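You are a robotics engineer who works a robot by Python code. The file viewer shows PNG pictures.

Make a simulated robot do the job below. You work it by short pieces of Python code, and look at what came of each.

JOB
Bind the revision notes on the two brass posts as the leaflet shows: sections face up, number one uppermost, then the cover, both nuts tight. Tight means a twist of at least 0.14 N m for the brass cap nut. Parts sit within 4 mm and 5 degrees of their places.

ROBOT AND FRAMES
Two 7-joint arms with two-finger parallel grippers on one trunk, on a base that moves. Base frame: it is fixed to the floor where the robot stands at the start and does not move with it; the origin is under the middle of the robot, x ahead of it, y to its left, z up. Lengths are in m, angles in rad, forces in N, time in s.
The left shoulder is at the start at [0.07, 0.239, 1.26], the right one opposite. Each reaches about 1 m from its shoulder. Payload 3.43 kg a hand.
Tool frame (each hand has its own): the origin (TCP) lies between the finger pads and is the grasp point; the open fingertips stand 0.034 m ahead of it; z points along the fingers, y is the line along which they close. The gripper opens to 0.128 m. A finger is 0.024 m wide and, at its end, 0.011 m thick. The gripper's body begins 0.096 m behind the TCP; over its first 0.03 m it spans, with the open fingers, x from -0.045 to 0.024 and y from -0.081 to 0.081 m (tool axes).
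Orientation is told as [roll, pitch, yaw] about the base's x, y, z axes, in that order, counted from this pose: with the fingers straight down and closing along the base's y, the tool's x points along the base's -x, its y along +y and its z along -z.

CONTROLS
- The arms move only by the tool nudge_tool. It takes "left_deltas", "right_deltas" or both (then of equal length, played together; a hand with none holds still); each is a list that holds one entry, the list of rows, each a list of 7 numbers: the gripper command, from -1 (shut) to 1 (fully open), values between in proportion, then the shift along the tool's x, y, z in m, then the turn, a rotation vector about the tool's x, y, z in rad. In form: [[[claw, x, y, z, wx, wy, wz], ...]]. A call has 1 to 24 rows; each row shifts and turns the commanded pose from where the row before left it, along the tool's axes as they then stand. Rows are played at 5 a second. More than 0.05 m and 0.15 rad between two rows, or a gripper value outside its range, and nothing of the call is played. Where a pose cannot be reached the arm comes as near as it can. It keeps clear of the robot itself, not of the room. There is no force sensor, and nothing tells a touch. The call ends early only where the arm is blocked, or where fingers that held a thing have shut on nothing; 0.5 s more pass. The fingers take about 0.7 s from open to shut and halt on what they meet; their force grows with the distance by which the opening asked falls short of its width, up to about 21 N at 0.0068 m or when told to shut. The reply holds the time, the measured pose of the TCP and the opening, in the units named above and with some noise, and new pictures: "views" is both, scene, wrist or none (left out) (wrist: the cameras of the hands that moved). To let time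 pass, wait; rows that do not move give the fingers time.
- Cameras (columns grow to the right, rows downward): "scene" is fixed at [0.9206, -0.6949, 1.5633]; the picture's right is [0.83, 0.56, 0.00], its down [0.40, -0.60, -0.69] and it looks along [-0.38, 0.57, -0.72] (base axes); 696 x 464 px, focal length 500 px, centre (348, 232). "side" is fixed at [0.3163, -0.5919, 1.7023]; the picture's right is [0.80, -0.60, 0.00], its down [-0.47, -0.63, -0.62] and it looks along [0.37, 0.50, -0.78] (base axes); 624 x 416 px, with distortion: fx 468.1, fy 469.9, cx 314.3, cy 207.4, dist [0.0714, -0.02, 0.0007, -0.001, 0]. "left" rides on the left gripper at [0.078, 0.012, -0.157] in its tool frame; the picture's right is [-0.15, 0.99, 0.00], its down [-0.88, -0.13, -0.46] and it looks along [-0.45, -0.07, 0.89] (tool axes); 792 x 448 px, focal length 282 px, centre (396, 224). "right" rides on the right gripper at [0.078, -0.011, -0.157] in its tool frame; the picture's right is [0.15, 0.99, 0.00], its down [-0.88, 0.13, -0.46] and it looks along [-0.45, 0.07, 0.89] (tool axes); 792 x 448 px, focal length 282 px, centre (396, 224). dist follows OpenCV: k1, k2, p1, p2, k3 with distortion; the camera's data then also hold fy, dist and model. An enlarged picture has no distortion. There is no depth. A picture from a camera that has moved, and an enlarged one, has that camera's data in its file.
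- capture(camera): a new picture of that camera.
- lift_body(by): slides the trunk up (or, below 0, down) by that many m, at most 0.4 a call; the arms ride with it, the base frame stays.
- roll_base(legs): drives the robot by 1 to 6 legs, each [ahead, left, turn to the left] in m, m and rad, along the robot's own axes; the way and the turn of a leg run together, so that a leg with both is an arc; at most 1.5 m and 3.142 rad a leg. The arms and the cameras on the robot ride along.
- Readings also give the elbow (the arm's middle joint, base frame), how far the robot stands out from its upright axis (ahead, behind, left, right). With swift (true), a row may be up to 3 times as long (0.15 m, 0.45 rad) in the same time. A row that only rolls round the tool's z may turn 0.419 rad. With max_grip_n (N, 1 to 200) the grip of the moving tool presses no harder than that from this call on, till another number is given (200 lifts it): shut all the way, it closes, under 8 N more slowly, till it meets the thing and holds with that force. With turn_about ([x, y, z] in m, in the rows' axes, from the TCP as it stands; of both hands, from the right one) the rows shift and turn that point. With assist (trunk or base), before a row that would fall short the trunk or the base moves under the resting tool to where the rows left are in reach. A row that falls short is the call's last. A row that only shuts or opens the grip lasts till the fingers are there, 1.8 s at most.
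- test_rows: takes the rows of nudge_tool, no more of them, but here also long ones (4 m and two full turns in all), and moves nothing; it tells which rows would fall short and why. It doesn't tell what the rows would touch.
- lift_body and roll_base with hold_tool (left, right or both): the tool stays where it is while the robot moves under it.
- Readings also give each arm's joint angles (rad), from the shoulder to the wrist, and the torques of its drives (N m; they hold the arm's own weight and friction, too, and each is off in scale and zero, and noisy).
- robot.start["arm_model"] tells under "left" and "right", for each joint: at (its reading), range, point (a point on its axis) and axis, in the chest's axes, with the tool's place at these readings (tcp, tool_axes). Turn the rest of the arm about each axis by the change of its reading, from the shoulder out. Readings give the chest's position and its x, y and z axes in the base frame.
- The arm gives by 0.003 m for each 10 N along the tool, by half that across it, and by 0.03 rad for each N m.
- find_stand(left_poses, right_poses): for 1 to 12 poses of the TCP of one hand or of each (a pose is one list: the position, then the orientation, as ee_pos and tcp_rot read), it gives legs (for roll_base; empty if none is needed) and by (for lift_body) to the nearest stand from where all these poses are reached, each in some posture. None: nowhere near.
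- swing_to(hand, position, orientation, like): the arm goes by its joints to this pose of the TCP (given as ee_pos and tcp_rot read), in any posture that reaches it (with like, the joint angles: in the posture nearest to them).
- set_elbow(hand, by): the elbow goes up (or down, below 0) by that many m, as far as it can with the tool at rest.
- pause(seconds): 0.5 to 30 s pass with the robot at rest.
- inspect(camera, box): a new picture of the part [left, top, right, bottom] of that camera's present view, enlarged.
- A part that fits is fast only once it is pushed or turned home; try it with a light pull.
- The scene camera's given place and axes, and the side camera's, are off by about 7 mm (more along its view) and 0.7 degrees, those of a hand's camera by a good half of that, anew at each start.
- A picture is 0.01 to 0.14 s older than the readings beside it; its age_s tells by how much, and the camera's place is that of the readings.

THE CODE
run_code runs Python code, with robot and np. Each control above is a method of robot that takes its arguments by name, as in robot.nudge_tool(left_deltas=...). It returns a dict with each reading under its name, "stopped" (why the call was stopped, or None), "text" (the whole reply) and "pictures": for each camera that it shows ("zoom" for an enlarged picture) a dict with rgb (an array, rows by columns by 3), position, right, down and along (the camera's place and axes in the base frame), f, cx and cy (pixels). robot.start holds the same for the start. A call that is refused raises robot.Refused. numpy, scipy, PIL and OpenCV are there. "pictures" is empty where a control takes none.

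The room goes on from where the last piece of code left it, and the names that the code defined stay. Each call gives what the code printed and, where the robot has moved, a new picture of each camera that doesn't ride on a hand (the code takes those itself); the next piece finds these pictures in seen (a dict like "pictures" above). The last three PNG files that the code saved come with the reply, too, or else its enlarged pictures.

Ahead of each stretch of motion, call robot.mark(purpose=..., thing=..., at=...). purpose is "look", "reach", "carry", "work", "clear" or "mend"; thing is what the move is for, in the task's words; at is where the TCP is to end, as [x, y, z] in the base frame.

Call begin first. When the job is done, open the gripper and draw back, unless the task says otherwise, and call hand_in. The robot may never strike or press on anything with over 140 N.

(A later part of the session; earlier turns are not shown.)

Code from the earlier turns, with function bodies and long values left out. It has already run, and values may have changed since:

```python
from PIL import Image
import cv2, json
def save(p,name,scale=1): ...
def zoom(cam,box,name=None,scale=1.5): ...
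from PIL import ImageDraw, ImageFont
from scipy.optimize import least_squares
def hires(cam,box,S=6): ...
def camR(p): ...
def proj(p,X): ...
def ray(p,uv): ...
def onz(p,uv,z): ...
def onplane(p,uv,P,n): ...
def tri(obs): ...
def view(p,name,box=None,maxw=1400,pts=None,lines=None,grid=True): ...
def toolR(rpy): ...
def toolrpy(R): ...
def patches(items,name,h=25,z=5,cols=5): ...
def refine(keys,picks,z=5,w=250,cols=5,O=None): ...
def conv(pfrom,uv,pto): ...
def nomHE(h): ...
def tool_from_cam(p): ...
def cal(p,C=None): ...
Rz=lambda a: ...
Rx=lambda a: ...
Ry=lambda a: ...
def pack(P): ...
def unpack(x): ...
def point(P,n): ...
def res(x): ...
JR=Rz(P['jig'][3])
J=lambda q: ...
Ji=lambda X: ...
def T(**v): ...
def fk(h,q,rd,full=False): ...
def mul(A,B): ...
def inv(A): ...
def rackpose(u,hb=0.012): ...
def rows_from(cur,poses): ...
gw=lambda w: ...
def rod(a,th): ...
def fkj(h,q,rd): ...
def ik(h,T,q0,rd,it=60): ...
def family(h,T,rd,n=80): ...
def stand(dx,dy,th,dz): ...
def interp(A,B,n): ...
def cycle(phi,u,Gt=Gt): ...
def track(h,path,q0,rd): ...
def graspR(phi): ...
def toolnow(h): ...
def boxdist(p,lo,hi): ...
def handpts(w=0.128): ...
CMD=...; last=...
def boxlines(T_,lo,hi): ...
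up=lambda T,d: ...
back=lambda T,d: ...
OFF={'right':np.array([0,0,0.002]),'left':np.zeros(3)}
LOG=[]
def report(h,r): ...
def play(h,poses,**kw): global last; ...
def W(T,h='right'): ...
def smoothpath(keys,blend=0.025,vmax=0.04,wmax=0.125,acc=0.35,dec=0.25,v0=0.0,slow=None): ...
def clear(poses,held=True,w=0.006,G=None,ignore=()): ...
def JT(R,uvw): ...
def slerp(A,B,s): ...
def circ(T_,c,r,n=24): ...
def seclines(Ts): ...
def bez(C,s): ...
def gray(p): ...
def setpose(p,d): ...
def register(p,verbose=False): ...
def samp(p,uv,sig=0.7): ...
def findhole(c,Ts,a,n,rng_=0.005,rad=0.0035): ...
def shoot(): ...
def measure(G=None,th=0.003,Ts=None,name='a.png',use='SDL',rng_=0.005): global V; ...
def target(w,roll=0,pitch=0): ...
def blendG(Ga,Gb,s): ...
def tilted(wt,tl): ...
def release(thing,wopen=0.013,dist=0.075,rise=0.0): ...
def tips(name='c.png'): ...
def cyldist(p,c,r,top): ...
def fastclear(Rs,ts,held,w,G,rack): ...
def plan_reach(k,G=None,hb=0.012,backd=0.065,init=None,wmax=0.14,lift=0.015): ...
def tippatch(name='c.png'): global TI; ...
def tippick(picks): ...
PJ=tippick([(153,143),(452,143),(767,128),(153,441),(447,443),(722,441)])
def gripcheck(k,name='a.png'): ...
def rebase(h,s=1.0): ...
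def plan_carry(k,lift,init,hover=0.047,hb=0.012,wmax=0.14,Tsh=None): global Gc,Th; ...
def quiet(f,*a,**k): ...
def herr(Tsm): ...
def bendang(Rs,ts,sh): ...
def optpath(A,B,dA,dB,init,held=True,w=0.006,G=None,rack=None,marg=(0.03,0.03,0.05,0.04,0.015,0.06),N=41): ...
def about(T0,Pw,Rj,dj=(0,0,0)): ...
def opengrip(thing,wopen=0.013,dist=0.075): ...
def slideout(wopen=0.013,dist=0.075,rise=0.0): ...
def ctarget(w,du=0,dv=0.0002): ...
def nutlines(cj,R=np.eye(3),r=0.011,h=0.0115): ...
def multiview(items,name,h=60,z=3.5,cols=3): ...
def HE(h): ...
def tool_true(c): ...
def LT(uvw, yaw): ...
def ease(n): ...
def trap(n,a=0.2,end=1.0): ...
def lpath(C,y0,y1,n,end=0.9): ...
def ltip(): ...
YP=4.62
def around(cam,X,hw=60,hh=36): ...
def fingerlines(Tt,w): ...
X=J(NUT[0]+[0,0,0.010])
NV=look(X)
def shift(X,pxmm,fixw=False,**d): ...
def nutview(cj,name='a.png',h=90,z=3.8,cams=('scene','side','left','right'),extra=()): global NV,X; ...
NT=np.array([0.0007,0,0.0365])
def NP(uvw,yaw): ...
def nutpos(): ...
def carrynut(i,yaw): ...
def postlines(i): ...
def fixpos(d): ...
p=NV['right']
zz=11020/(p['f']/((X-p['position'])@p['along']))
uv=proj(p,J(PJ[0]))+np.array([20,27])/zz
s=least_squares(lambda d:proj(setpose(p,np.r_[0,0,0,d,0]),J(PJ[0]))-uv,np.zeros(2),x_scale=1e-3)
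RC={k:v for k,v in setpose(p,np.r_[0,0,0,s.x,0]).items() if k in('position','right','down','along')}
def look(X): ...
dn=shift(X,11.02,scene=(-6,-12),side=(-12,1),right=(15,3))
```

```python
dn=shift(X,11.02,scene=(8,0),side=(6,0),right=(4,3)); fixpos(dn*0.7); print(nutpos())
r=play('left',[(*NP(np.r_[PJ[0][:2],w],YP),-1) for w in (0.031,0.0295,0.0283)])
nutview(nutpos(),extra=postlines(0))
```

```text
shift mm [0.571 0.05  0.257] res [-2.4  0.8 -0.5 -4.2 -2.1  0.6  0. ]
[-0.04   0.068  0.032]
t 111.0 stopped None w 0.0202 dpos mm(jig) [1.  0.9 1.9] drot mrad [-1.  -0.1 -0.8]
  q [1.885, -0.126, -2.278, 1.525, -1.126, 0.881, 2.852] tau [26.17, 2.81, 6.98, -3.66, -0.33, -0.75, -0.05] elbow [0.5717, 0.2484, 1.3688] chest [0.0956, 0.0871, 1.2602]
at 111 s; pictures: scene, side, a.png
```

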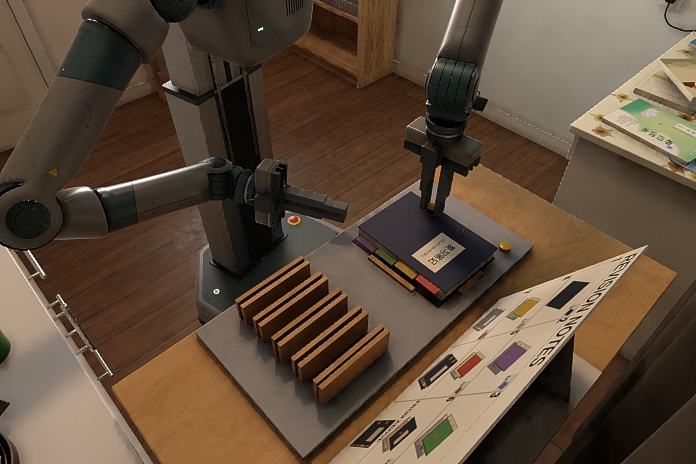

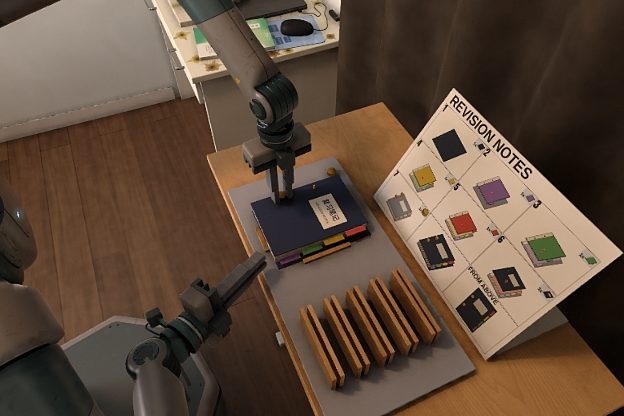

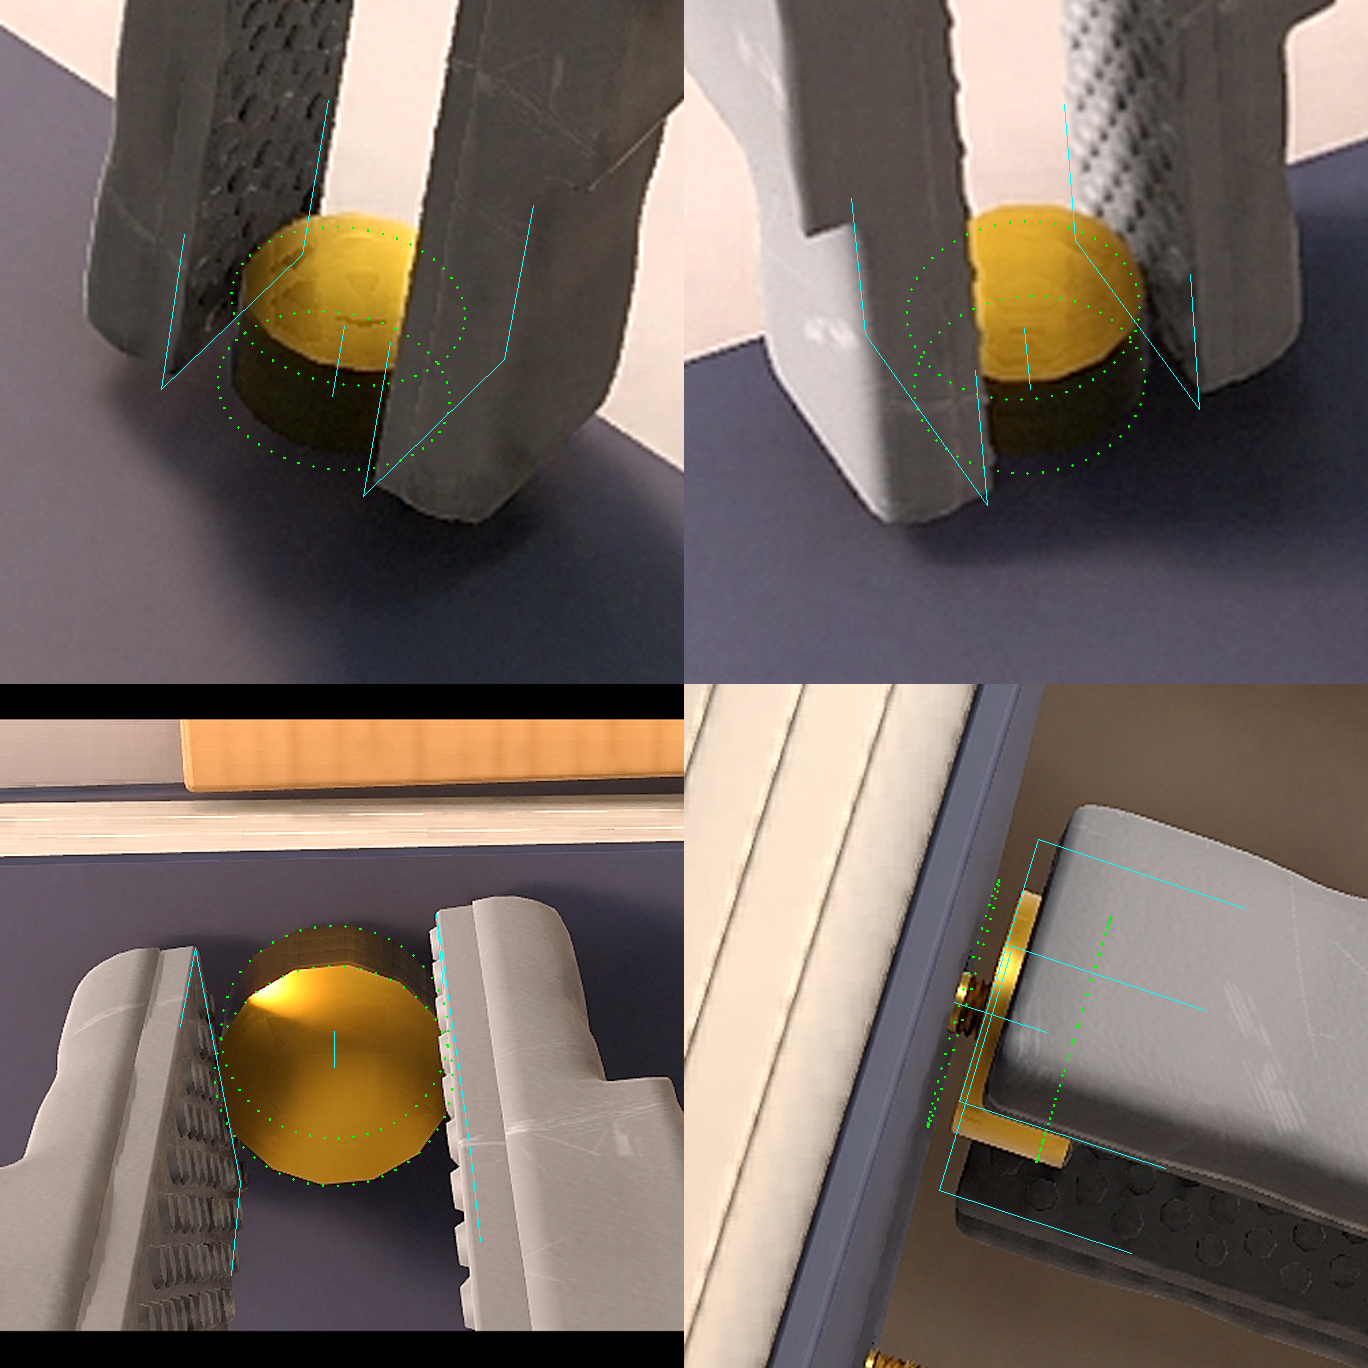

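```python
dn=shift(X,11.02,scene=(13,-15),side=(6,-16),right=(24,10))
fixpos([0.0012,0.0001,0])
YAW=YP
ys=YAW-np.cumsum([0.04,0.1]+[0.145]*9+[0.08]); YAW=ys[-1]
robot.mark(purpose='work',thing='first brass cap nut',at=NP(np.r_[PJ[0][:2],0.028],YP)[1].round(4).tolist())
r=play('left',[(*NP(np.r_[PJ[0][:2],0.0283],y),-1) for y in ys])
nutview(nutpos(),extra=postlines(0))
```

```text
shift mm [0.769 0.167 2.2  ] res [-2.2  0.7 -0.1 -3.5 -1.7  0.3  0. ]
t 113.9 stopped None w 0.0202 dpos mm(jig) [ 0.6 -0.9  1.7] drot mrad [ 3.5 -2.5  5. ]
  q [1.777, -0.049, -2.112, 1.531, -1.318, 1.042, 1.412] tau [26.17, 1.85, 8.19, -1.22, -0.11, -0.9, -0.06] elbow [0.5823, 0.2803, 1.3299] chest [0.0957, 0.0871, 1.2601]
at 114 s; pictures: scene, side, a.png
```

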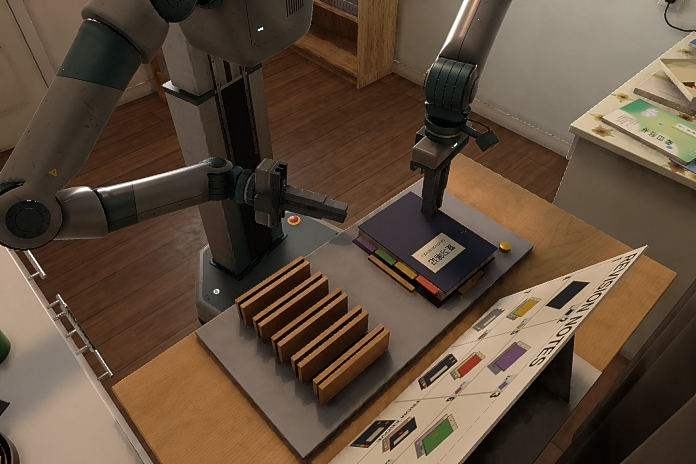

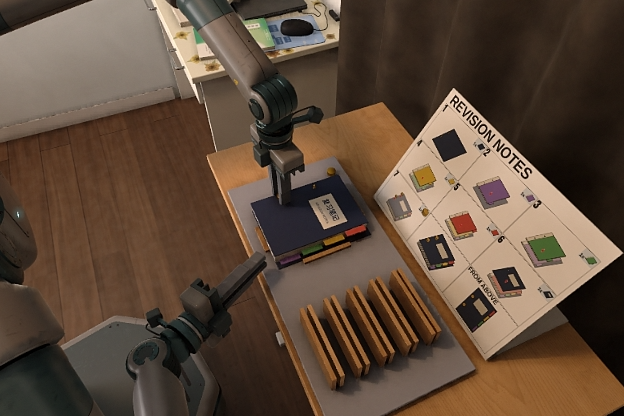

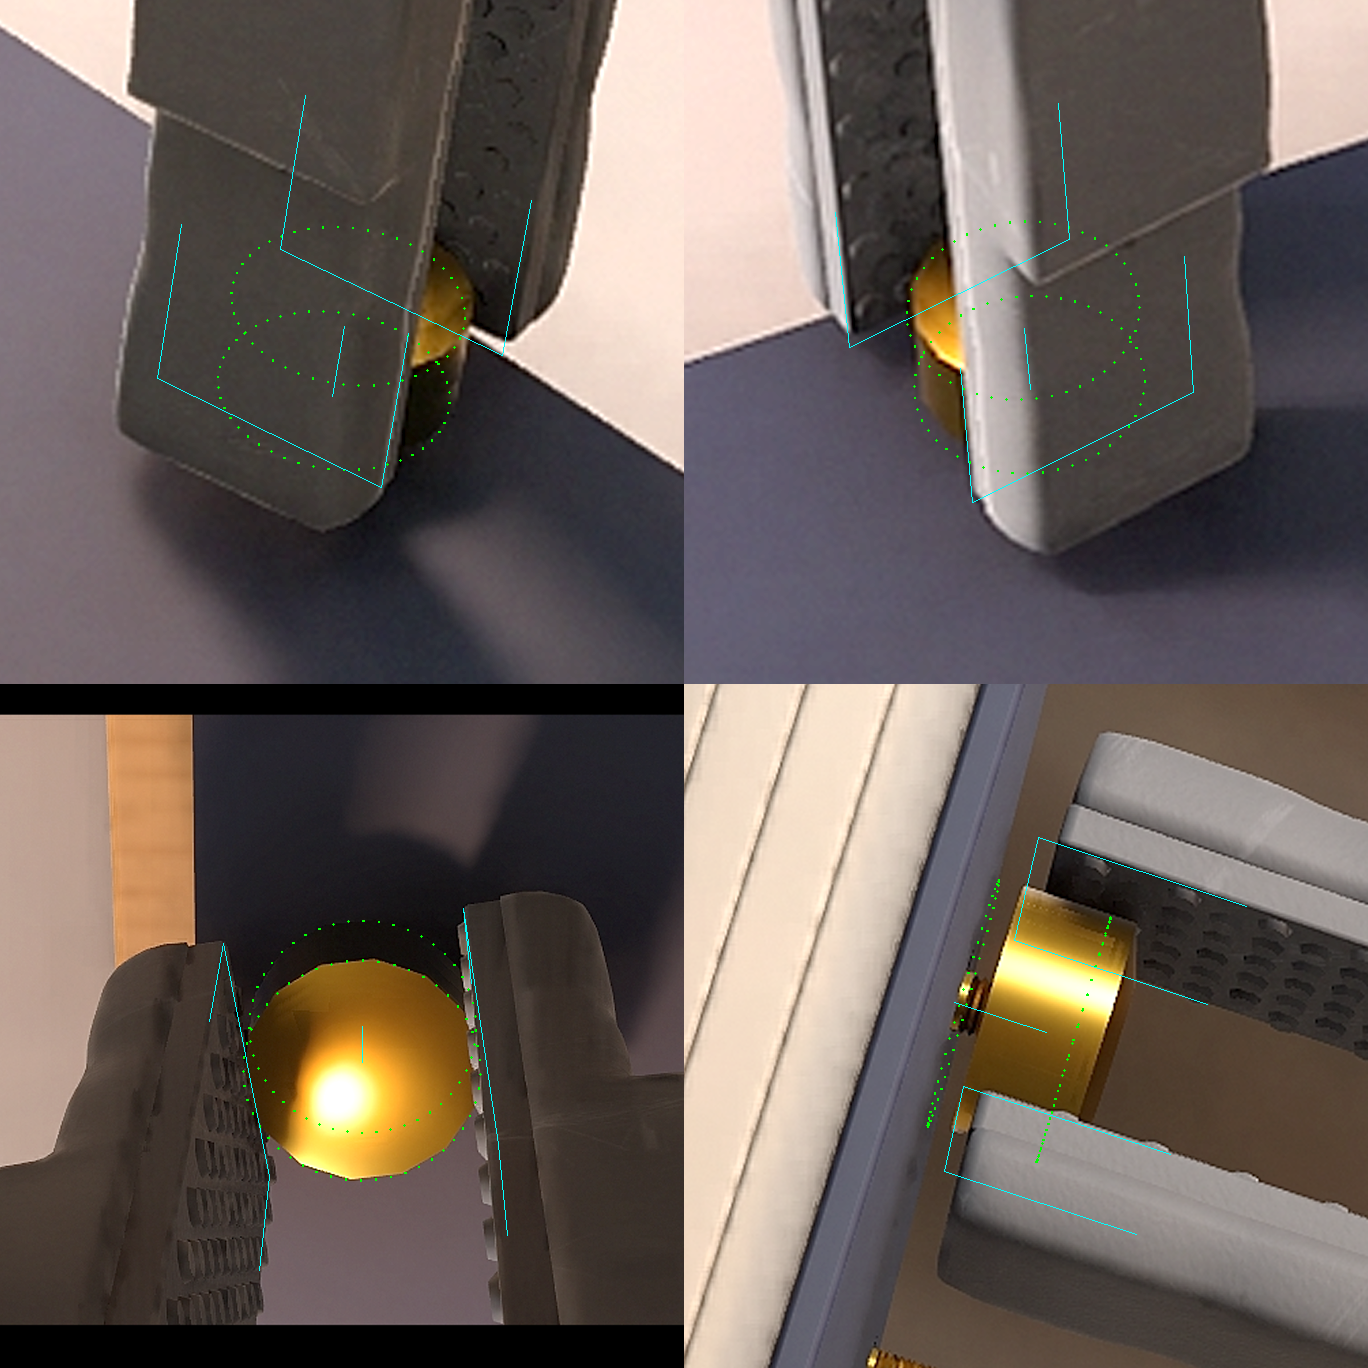

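```python
def sideforce(r,t0=(-0.24,0.05)):
    R_,t_,pts,Jm=fkj('left',r['left_joint angles'],r); tip=t_+R_@NT
    Jv=np.cross(Jm[3:].T,tip-pts)@JR; tau=np.array(r['left_joint torques'])[4:6]-t0
    print('lever',Jv[[0,3,4,5]].round(3).tolist(),'push on post (u,v) N',np.linalg.solve(Jv[4:6,:2],tau).round(1))
for x in LOG[-4:]: sideforce(x[2])
its=[(c,proj(c,J(PJ[1])),k) for k,c in look(J(PJ[1])).items() if k!='left']; patches(its,'a.png',h=25,z=6,cols=3)
def sidezoom(i,name='b.png'):
    X_=J(np.r_[PJ[i][:2],0.033]); c=around('right',X_); c.update(RC)
    d=X_-c['position']; d[2]=0; d/=np.linalg.norm(d); e=np.cross(d,[0,0,1.])
    xs,zs=np.meshgrid(np.arange(-0.024,0.024,0.00004),np.arange(0.046,0.022,-0.00004)); G_=J(np.r_[PJ[i][:2],0])+xs[...,None]*e+zs[...,None]*np.array([0,0,1.])
    uv=(proj(c,G_)-0.5).astype(np.float32); a=cv2.remap(c['rgb'],uv[...,0],uv[...,1],cv2.INTER_CUBIC).astype(float); a=255*np.clip(a/np.percentile(a,99),0,1)**0.75
    im=Image.fromarray(a.astype(np.uint8)); dr=ImageDraw.Draw(im)
    for w in range(23,46):
        y=(46-w)*25; dr.line([(0,y),(25,y)],fill=(0,255,255)); dr.text((28,y-5),str(w),fill=(0,255,255)); dr.line([(1175,y),(1200,y)],fill=(0,255,255))
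    im.save(name)
sidezoom(0)
```

```text
lever [[0.35, 0.075, 0.49], [-0.494, -0.011, -0.136], [-0.194, -0.083, -0.001], [-0.107, 0.251, -0.001]] push on post (u,v) N [-0.1 -0.2]
lever [[0.354, 0.076, 0.49], [-0.494, -0.013, -0.135], [-0.194, -0.084, -0.001], [-0.108, 0.25, -0.0]] push on post (u,v) N [ 1.  -0.7]
lever [[0.356, 0.077, 0.491], [-0.494, -0.014, -0.135], [-0.193, -0.084, -0.001], [-0.108, 0.25, -0.001]] push on post (u,v) N [ 1.6 -2.5]
lever [[0.356, 0.077, 0.491], [-0.46, -0.07, -0.094], [-0.223, -0.075, -0.003], [-0.088, 0.258, -0.0]] push on post (u,v) N [ 0.6 -3.5]
at 114 s; pictures: a.png, b.png
```

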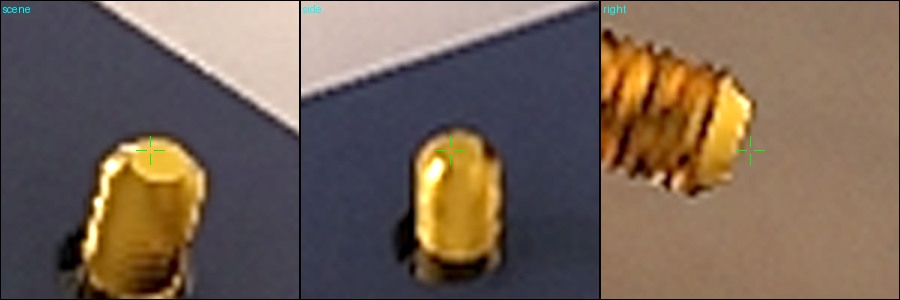

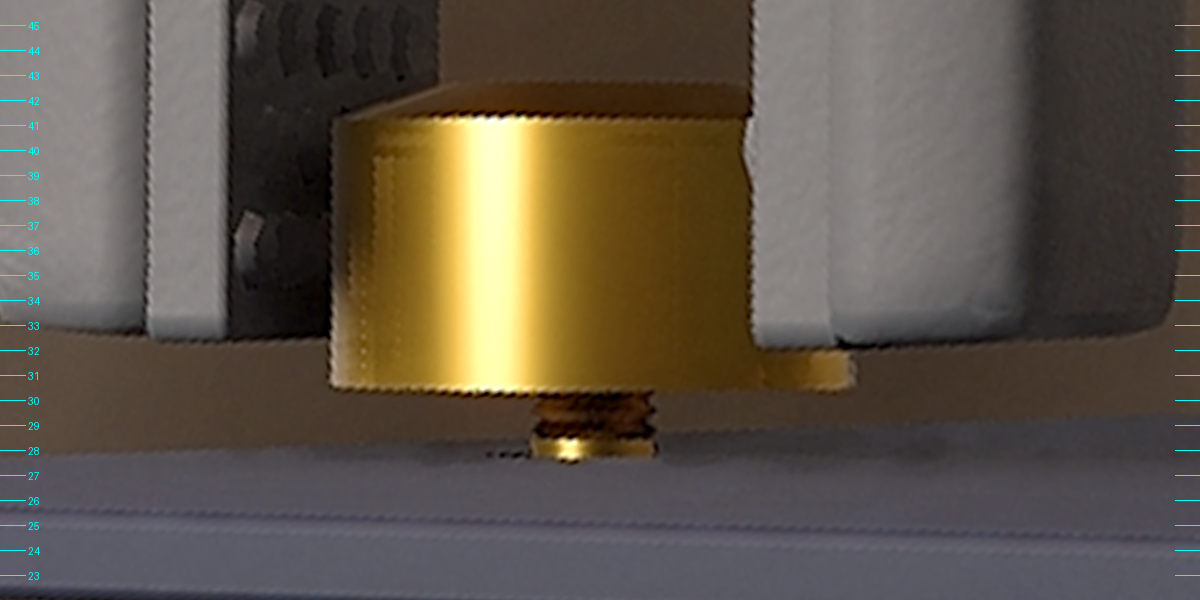

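```python
def screw(i,ang,w1,dxy=(0,0),step=0.145):
    global YAW
    n=int(np.ceil(ang/step+1.0)); inc=np.ones(n); inc[0]=inc[-1]=0.5; s=np.cumsum(inc)/inc.sum()
    a=nutpos(); b=np.r_[a[:2]+dxy,w1]
    poses=[(*NP(np.r_[a[:2]+np.array(dxy)*min(1,(k+1)/2),a[2]+(w1-a[2])*x],YAW-ang*x),-1) for k,x in enumerate(s)]
    YAW-=ang; r=play('left',poses); sideforce(r); return r
r=screw(0,2.6,0.0272,(0,0.0007))
nutview(nutpos()+[0,0,0.002],extra=postlines(0)); sidezoom(0)
```

```text
t 118.2 stopped None w 0.0202 dpos mm(jig) [ 0.1 -0.5  1.8] drot mrad [-0.4 -5.6  1. ]
  q [1.669, 0.009, -1.96, 1.532, -1.457, 1.185, -1.164] tau [24.16, 0.73, 6.65, 0.09, 0.14, 0.08, -0.09] elbow [0.5871, 0.3026, 1.2881] chest [0.0945, 0.0865, 1.2596]
lever [[0.356, 0.077, 0.49], [-0.421, -0.114, -0.051], [-0.241, -0.075, -0.001], [-0.081, 0.26, -0.001]] push on post (u,v) N [-1.5 -0.3]
at 118 s; pictures: scene, side, a.png, b.png
```

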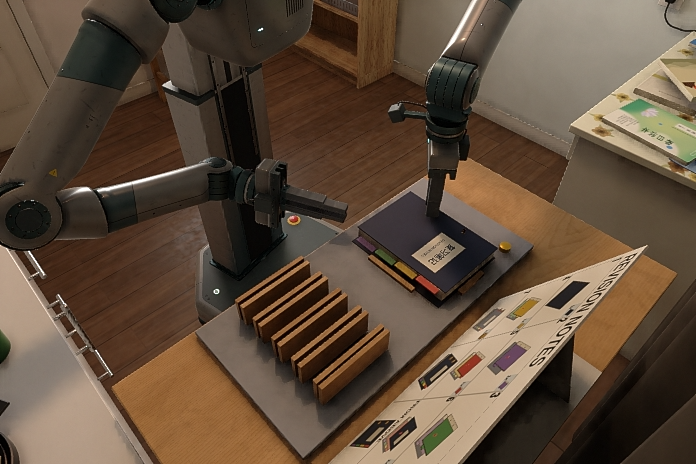

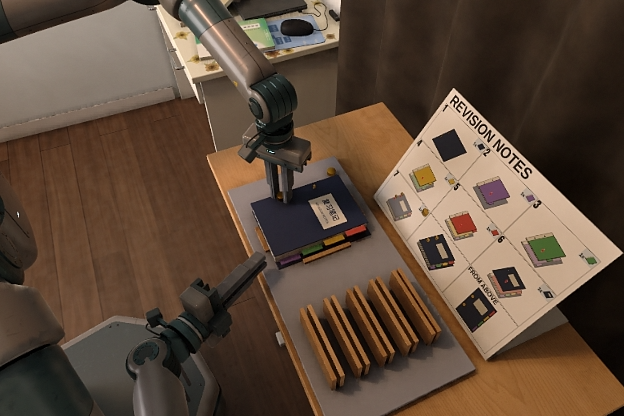

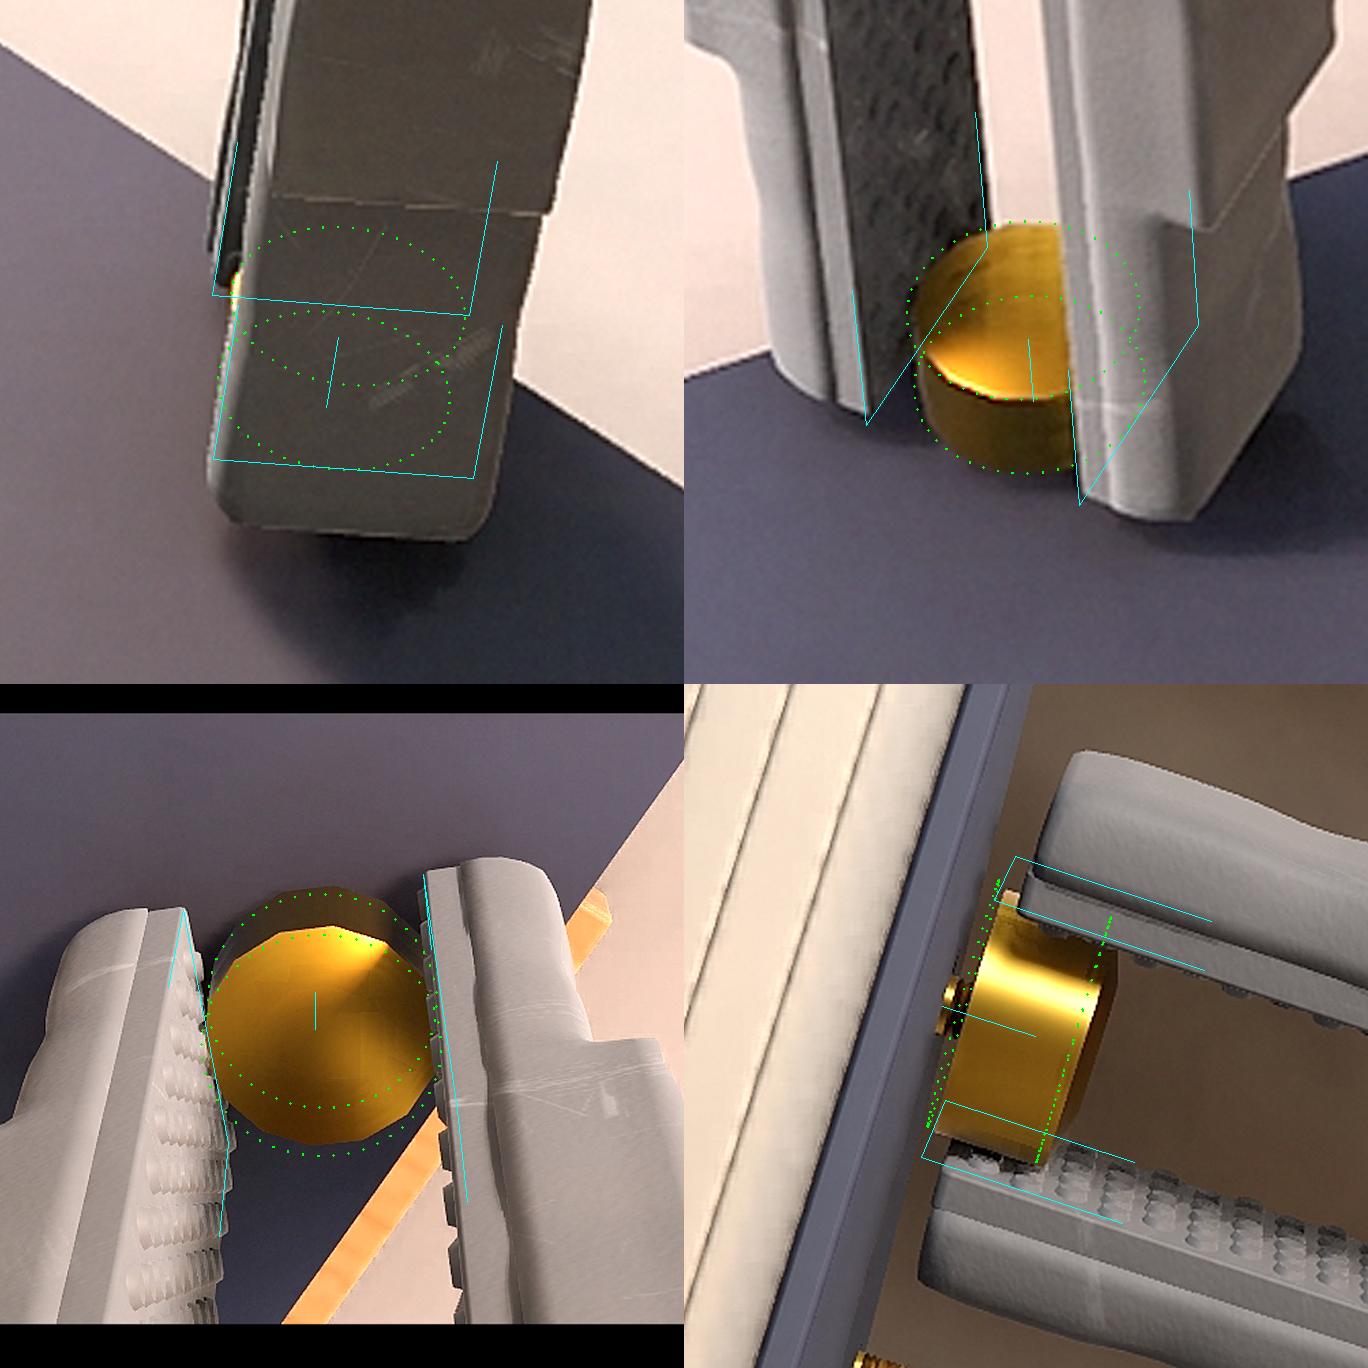

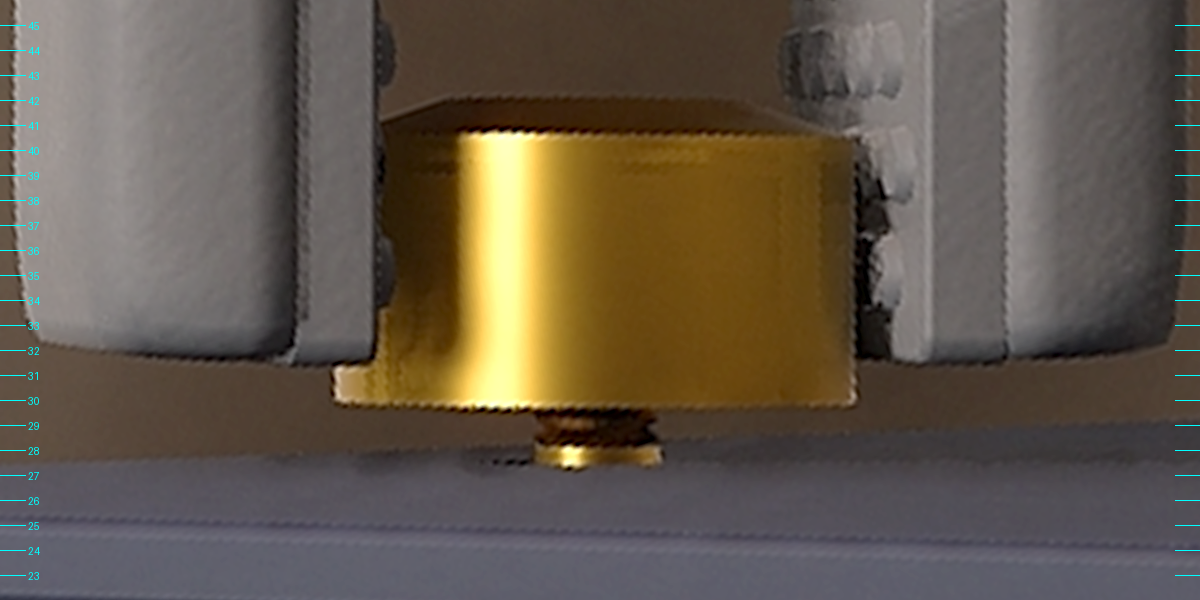

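```python
def nutangle(show=None):
    """nut's place and facet phase in the left tool frame, from its top rim"""
    Tl0=tool_true(cal(dict(robot.capture(camera='left')['pictures']['left'],cam='left')))
    c=around('left',Tl0[1]+Tl0[0]@(NT-[0,0,0.006])); Tl=tool_true(c)
    ys,xs=np.meshgrid(np.arange(-0.015,0.015,0.00005),np.arange(0.015,-0.015,-0.00005))
    G_=np.stack([xs,ys,0*xs+NT[2]-0.0112],-1)@Tl[0].T+Tl[1]; uv=(proj(c,G_)-0.5).astype(np.float32)
    a=cv2.remap(c['rgb'],uv[...,0],uv[...,1],cv2.INTER_CUBIC).astype(float); return (255*np.clip(a/np.percentile(a,99),0,1)**0.7).astype(np.uint8)
HN=[nutangle()]
for k in range(3):
    r=screw(0,0.575,0.028,(0.0002 if k==0 else 0,0)); HN.append(nutangle())
    if r['left_joint torques'][6]<-0.22 or r['stopped']: break
Image.fromarray(np.hstack(HN)).resize((400*len(HN),400)).save('a.png'); sidezoom(0)
print([l for l in r['text'].splitlines() if 'allow' in l])
```

```text
t 119.8 stopped None w 0.0202 dpos mm(jig) [-0.2 -0.5  0.9] drot mrad [-2.4 -4.4 -1. ]
  q [1.649, 0.017, -1.93, 1.532, -1.48, 1.21, -1.738] tau [25.41, 1.91, 6.87, -0.09, -0.15, 0.29, -0.11] elbow [0.5896, 0.3089, 1.28] chest [0.0945, 0.0864, 1.2596]
lever [[0.355, 0.076, 0.49], [-0.413, -0.121, -0.043], [-0.244, -0.075, -0.001], [-0.08, 0.261, -0.002]] push on post (u,v) N [-0.6  0.7]
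t 121.4 stopped None w 0.0202 dpos mm(jig) [-0.3 -1.7  0.9] drot mrad [ 1.1 -7.1  2. ]
  q [1.639, 0.016, -1.918, 1.527, -1.492, 1.227, -2.309] tau [24.71, -0.91, 7.98, -0.28, -0.04, -0.8, -0.08] elbow [0.5889, 0.3051, 1.2766] chest [0.0934, 0.0872, 1.2587]
lever [[0.356, 0.077, 0.491], [-0.408, -0.124, -0.04], [-0.246, -0.075, -0.002], [-0.08, 0.261, -0.0]] push on post (u,v) N [ 0.2 -3.2]
t 123.0 stopped None w 0.0202 dpos mm(jig) [-0.3 -1.6  0.8] drot mrad [-2.2 -6.  -2. ]
  q [1.625, 0.023, -1.906, 1.529, -1.506, 1.234, -2.885] tau [24.36, 1.34, 6.03, 0.09, -0.25, 0.19, -0.09] elbow [0.5906, 0.3061, 1.2733] chest [0.0938, 0.0864, 1.261]
lever [[0.358, 0.077, 0.491], [-0.405, -0.13, -0.035], [-0.246, -0.075, -0.002], [-0.08, 0.261, -0.001]] push on post (u,v) N [-0.1  0.5]
["left joints allow a turn about the tool's z of: [0.0, -6.283]"]
at 123 s; pictures: scene, side, a.png, b.png
```

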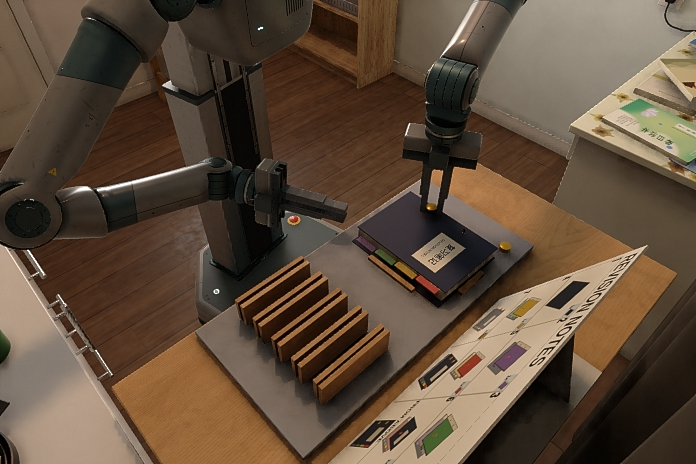

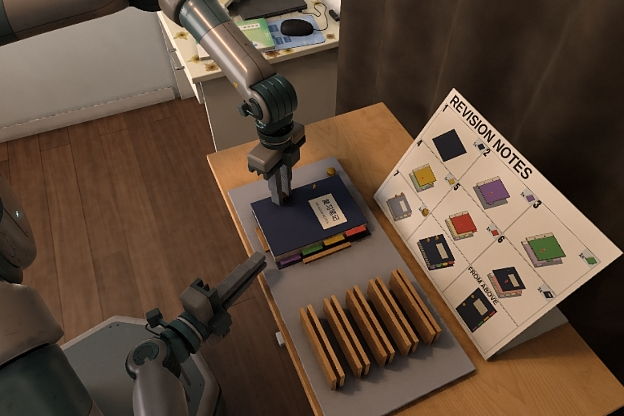

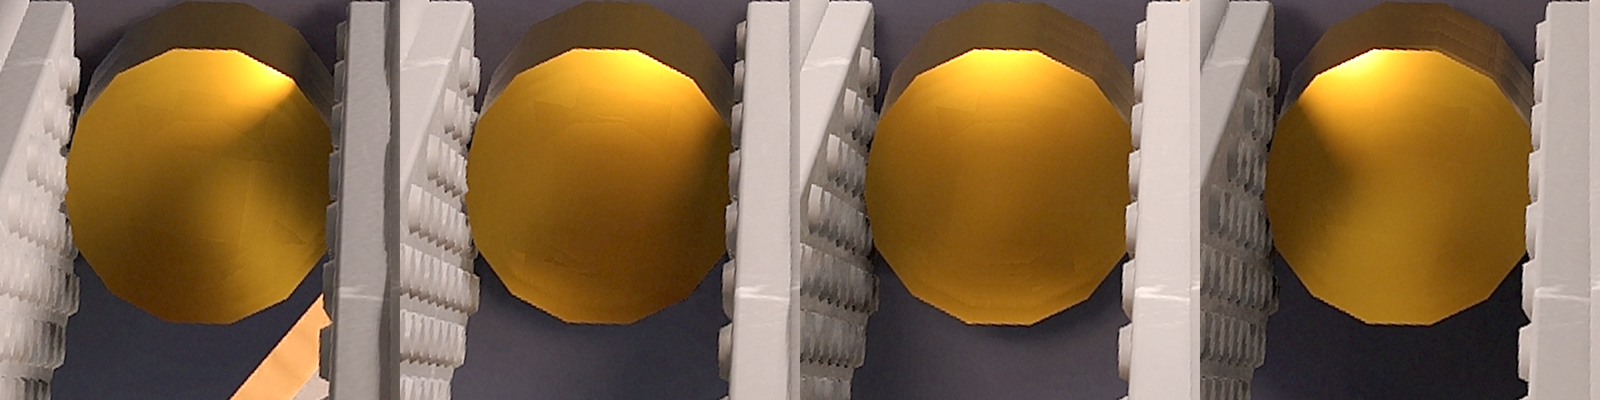

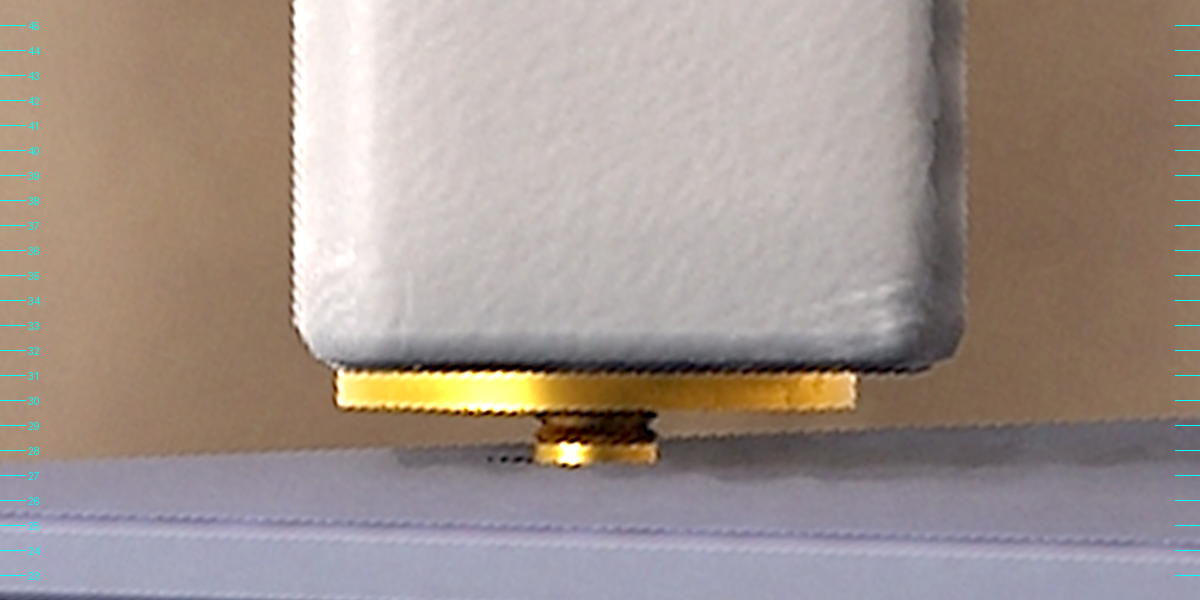

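```python
def rewind(i,xy,wt,yaw1,wopen=0.05,rise=0.008):
    global YAW
    g=gw(wopen); T0=CMD['left']; w0=ltip()[2]
    poses=[(*T0,g)]
    poses+=[(*LT(np.r_[xy,w0+rise*0.6],YAW+0.06),g),(*LT(np.r_[xy,w0+rise],YAW+0.205),g)]
    a,b=YAW+0.205,yaw1-0.2; n=int(np.ceil((b-a)/0.38+0.7)); inc=np.ones(n); inc[0]=inc[-1]=0.68
    poses+=[(*LT(np.r_[xy,w0+rise],a+(b-a)*s),g) for s in np.cumsum(inc)/inc.sum()]
    g2=gw(0.032)
    poses+=[(*LT(np.r_[xy,wt+(w0+rise-wt)*0.45],yaw1-0.055),g2),(*LT(np.r_[xy,wt],yaw1),g2)]
    rows=np.array(rows_from(T0,poses)); rows[np.abs(rows)<1e-9]=0
    tx=robot.test_rows(left_deltas=[rows.tolist()])['text']; print(len(rows),tx); assert tx.startswith('every')
    global last
    r=robot.nudge_tool(left_deltas=[rows.tolist()]); CMD['left']=poses[-1][:2]; last=r; LOG.append(('left',CMD['left'],r)); report('left',r); YAW=yaw1
    return r
robot.mark(purpose='reach',thing='first brass cap nut',at=LT(np.r_[PJ[0][:2],0.0315],YP)[1].round(4).tolist())
r=rewind(0,PJ[0][:2]+[0.0002,0.0009],0.0315,YP)
NT=np.array([0,0,0.036])
nutview(np.r_[PJ[0][:2],0.0296],extra=postlines(0)); sidezoom(0); Image.fromarray(nutangle()).save('c.png')
```

```text
21 every row is in reach
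t 128.1 stopped None w 0.0319 dpos mm(jig) [ 0.6 -0.1 -0.1] drot mrad [ 3.1 -0.6 -4.8]
  q [1.894, -0.131, -2.292, 1.531, -1.115, 0.869, 2.845] tau [26.94, 3.9, 5.78, -3.01, -0.22, 0.14, -0.08] elbow [0.5686, 0.2486, 1.3734] chest [0.0945, 0.087, 1.26]
at 128 s; pictures: scene, side, a.png, b.png, c.png
```

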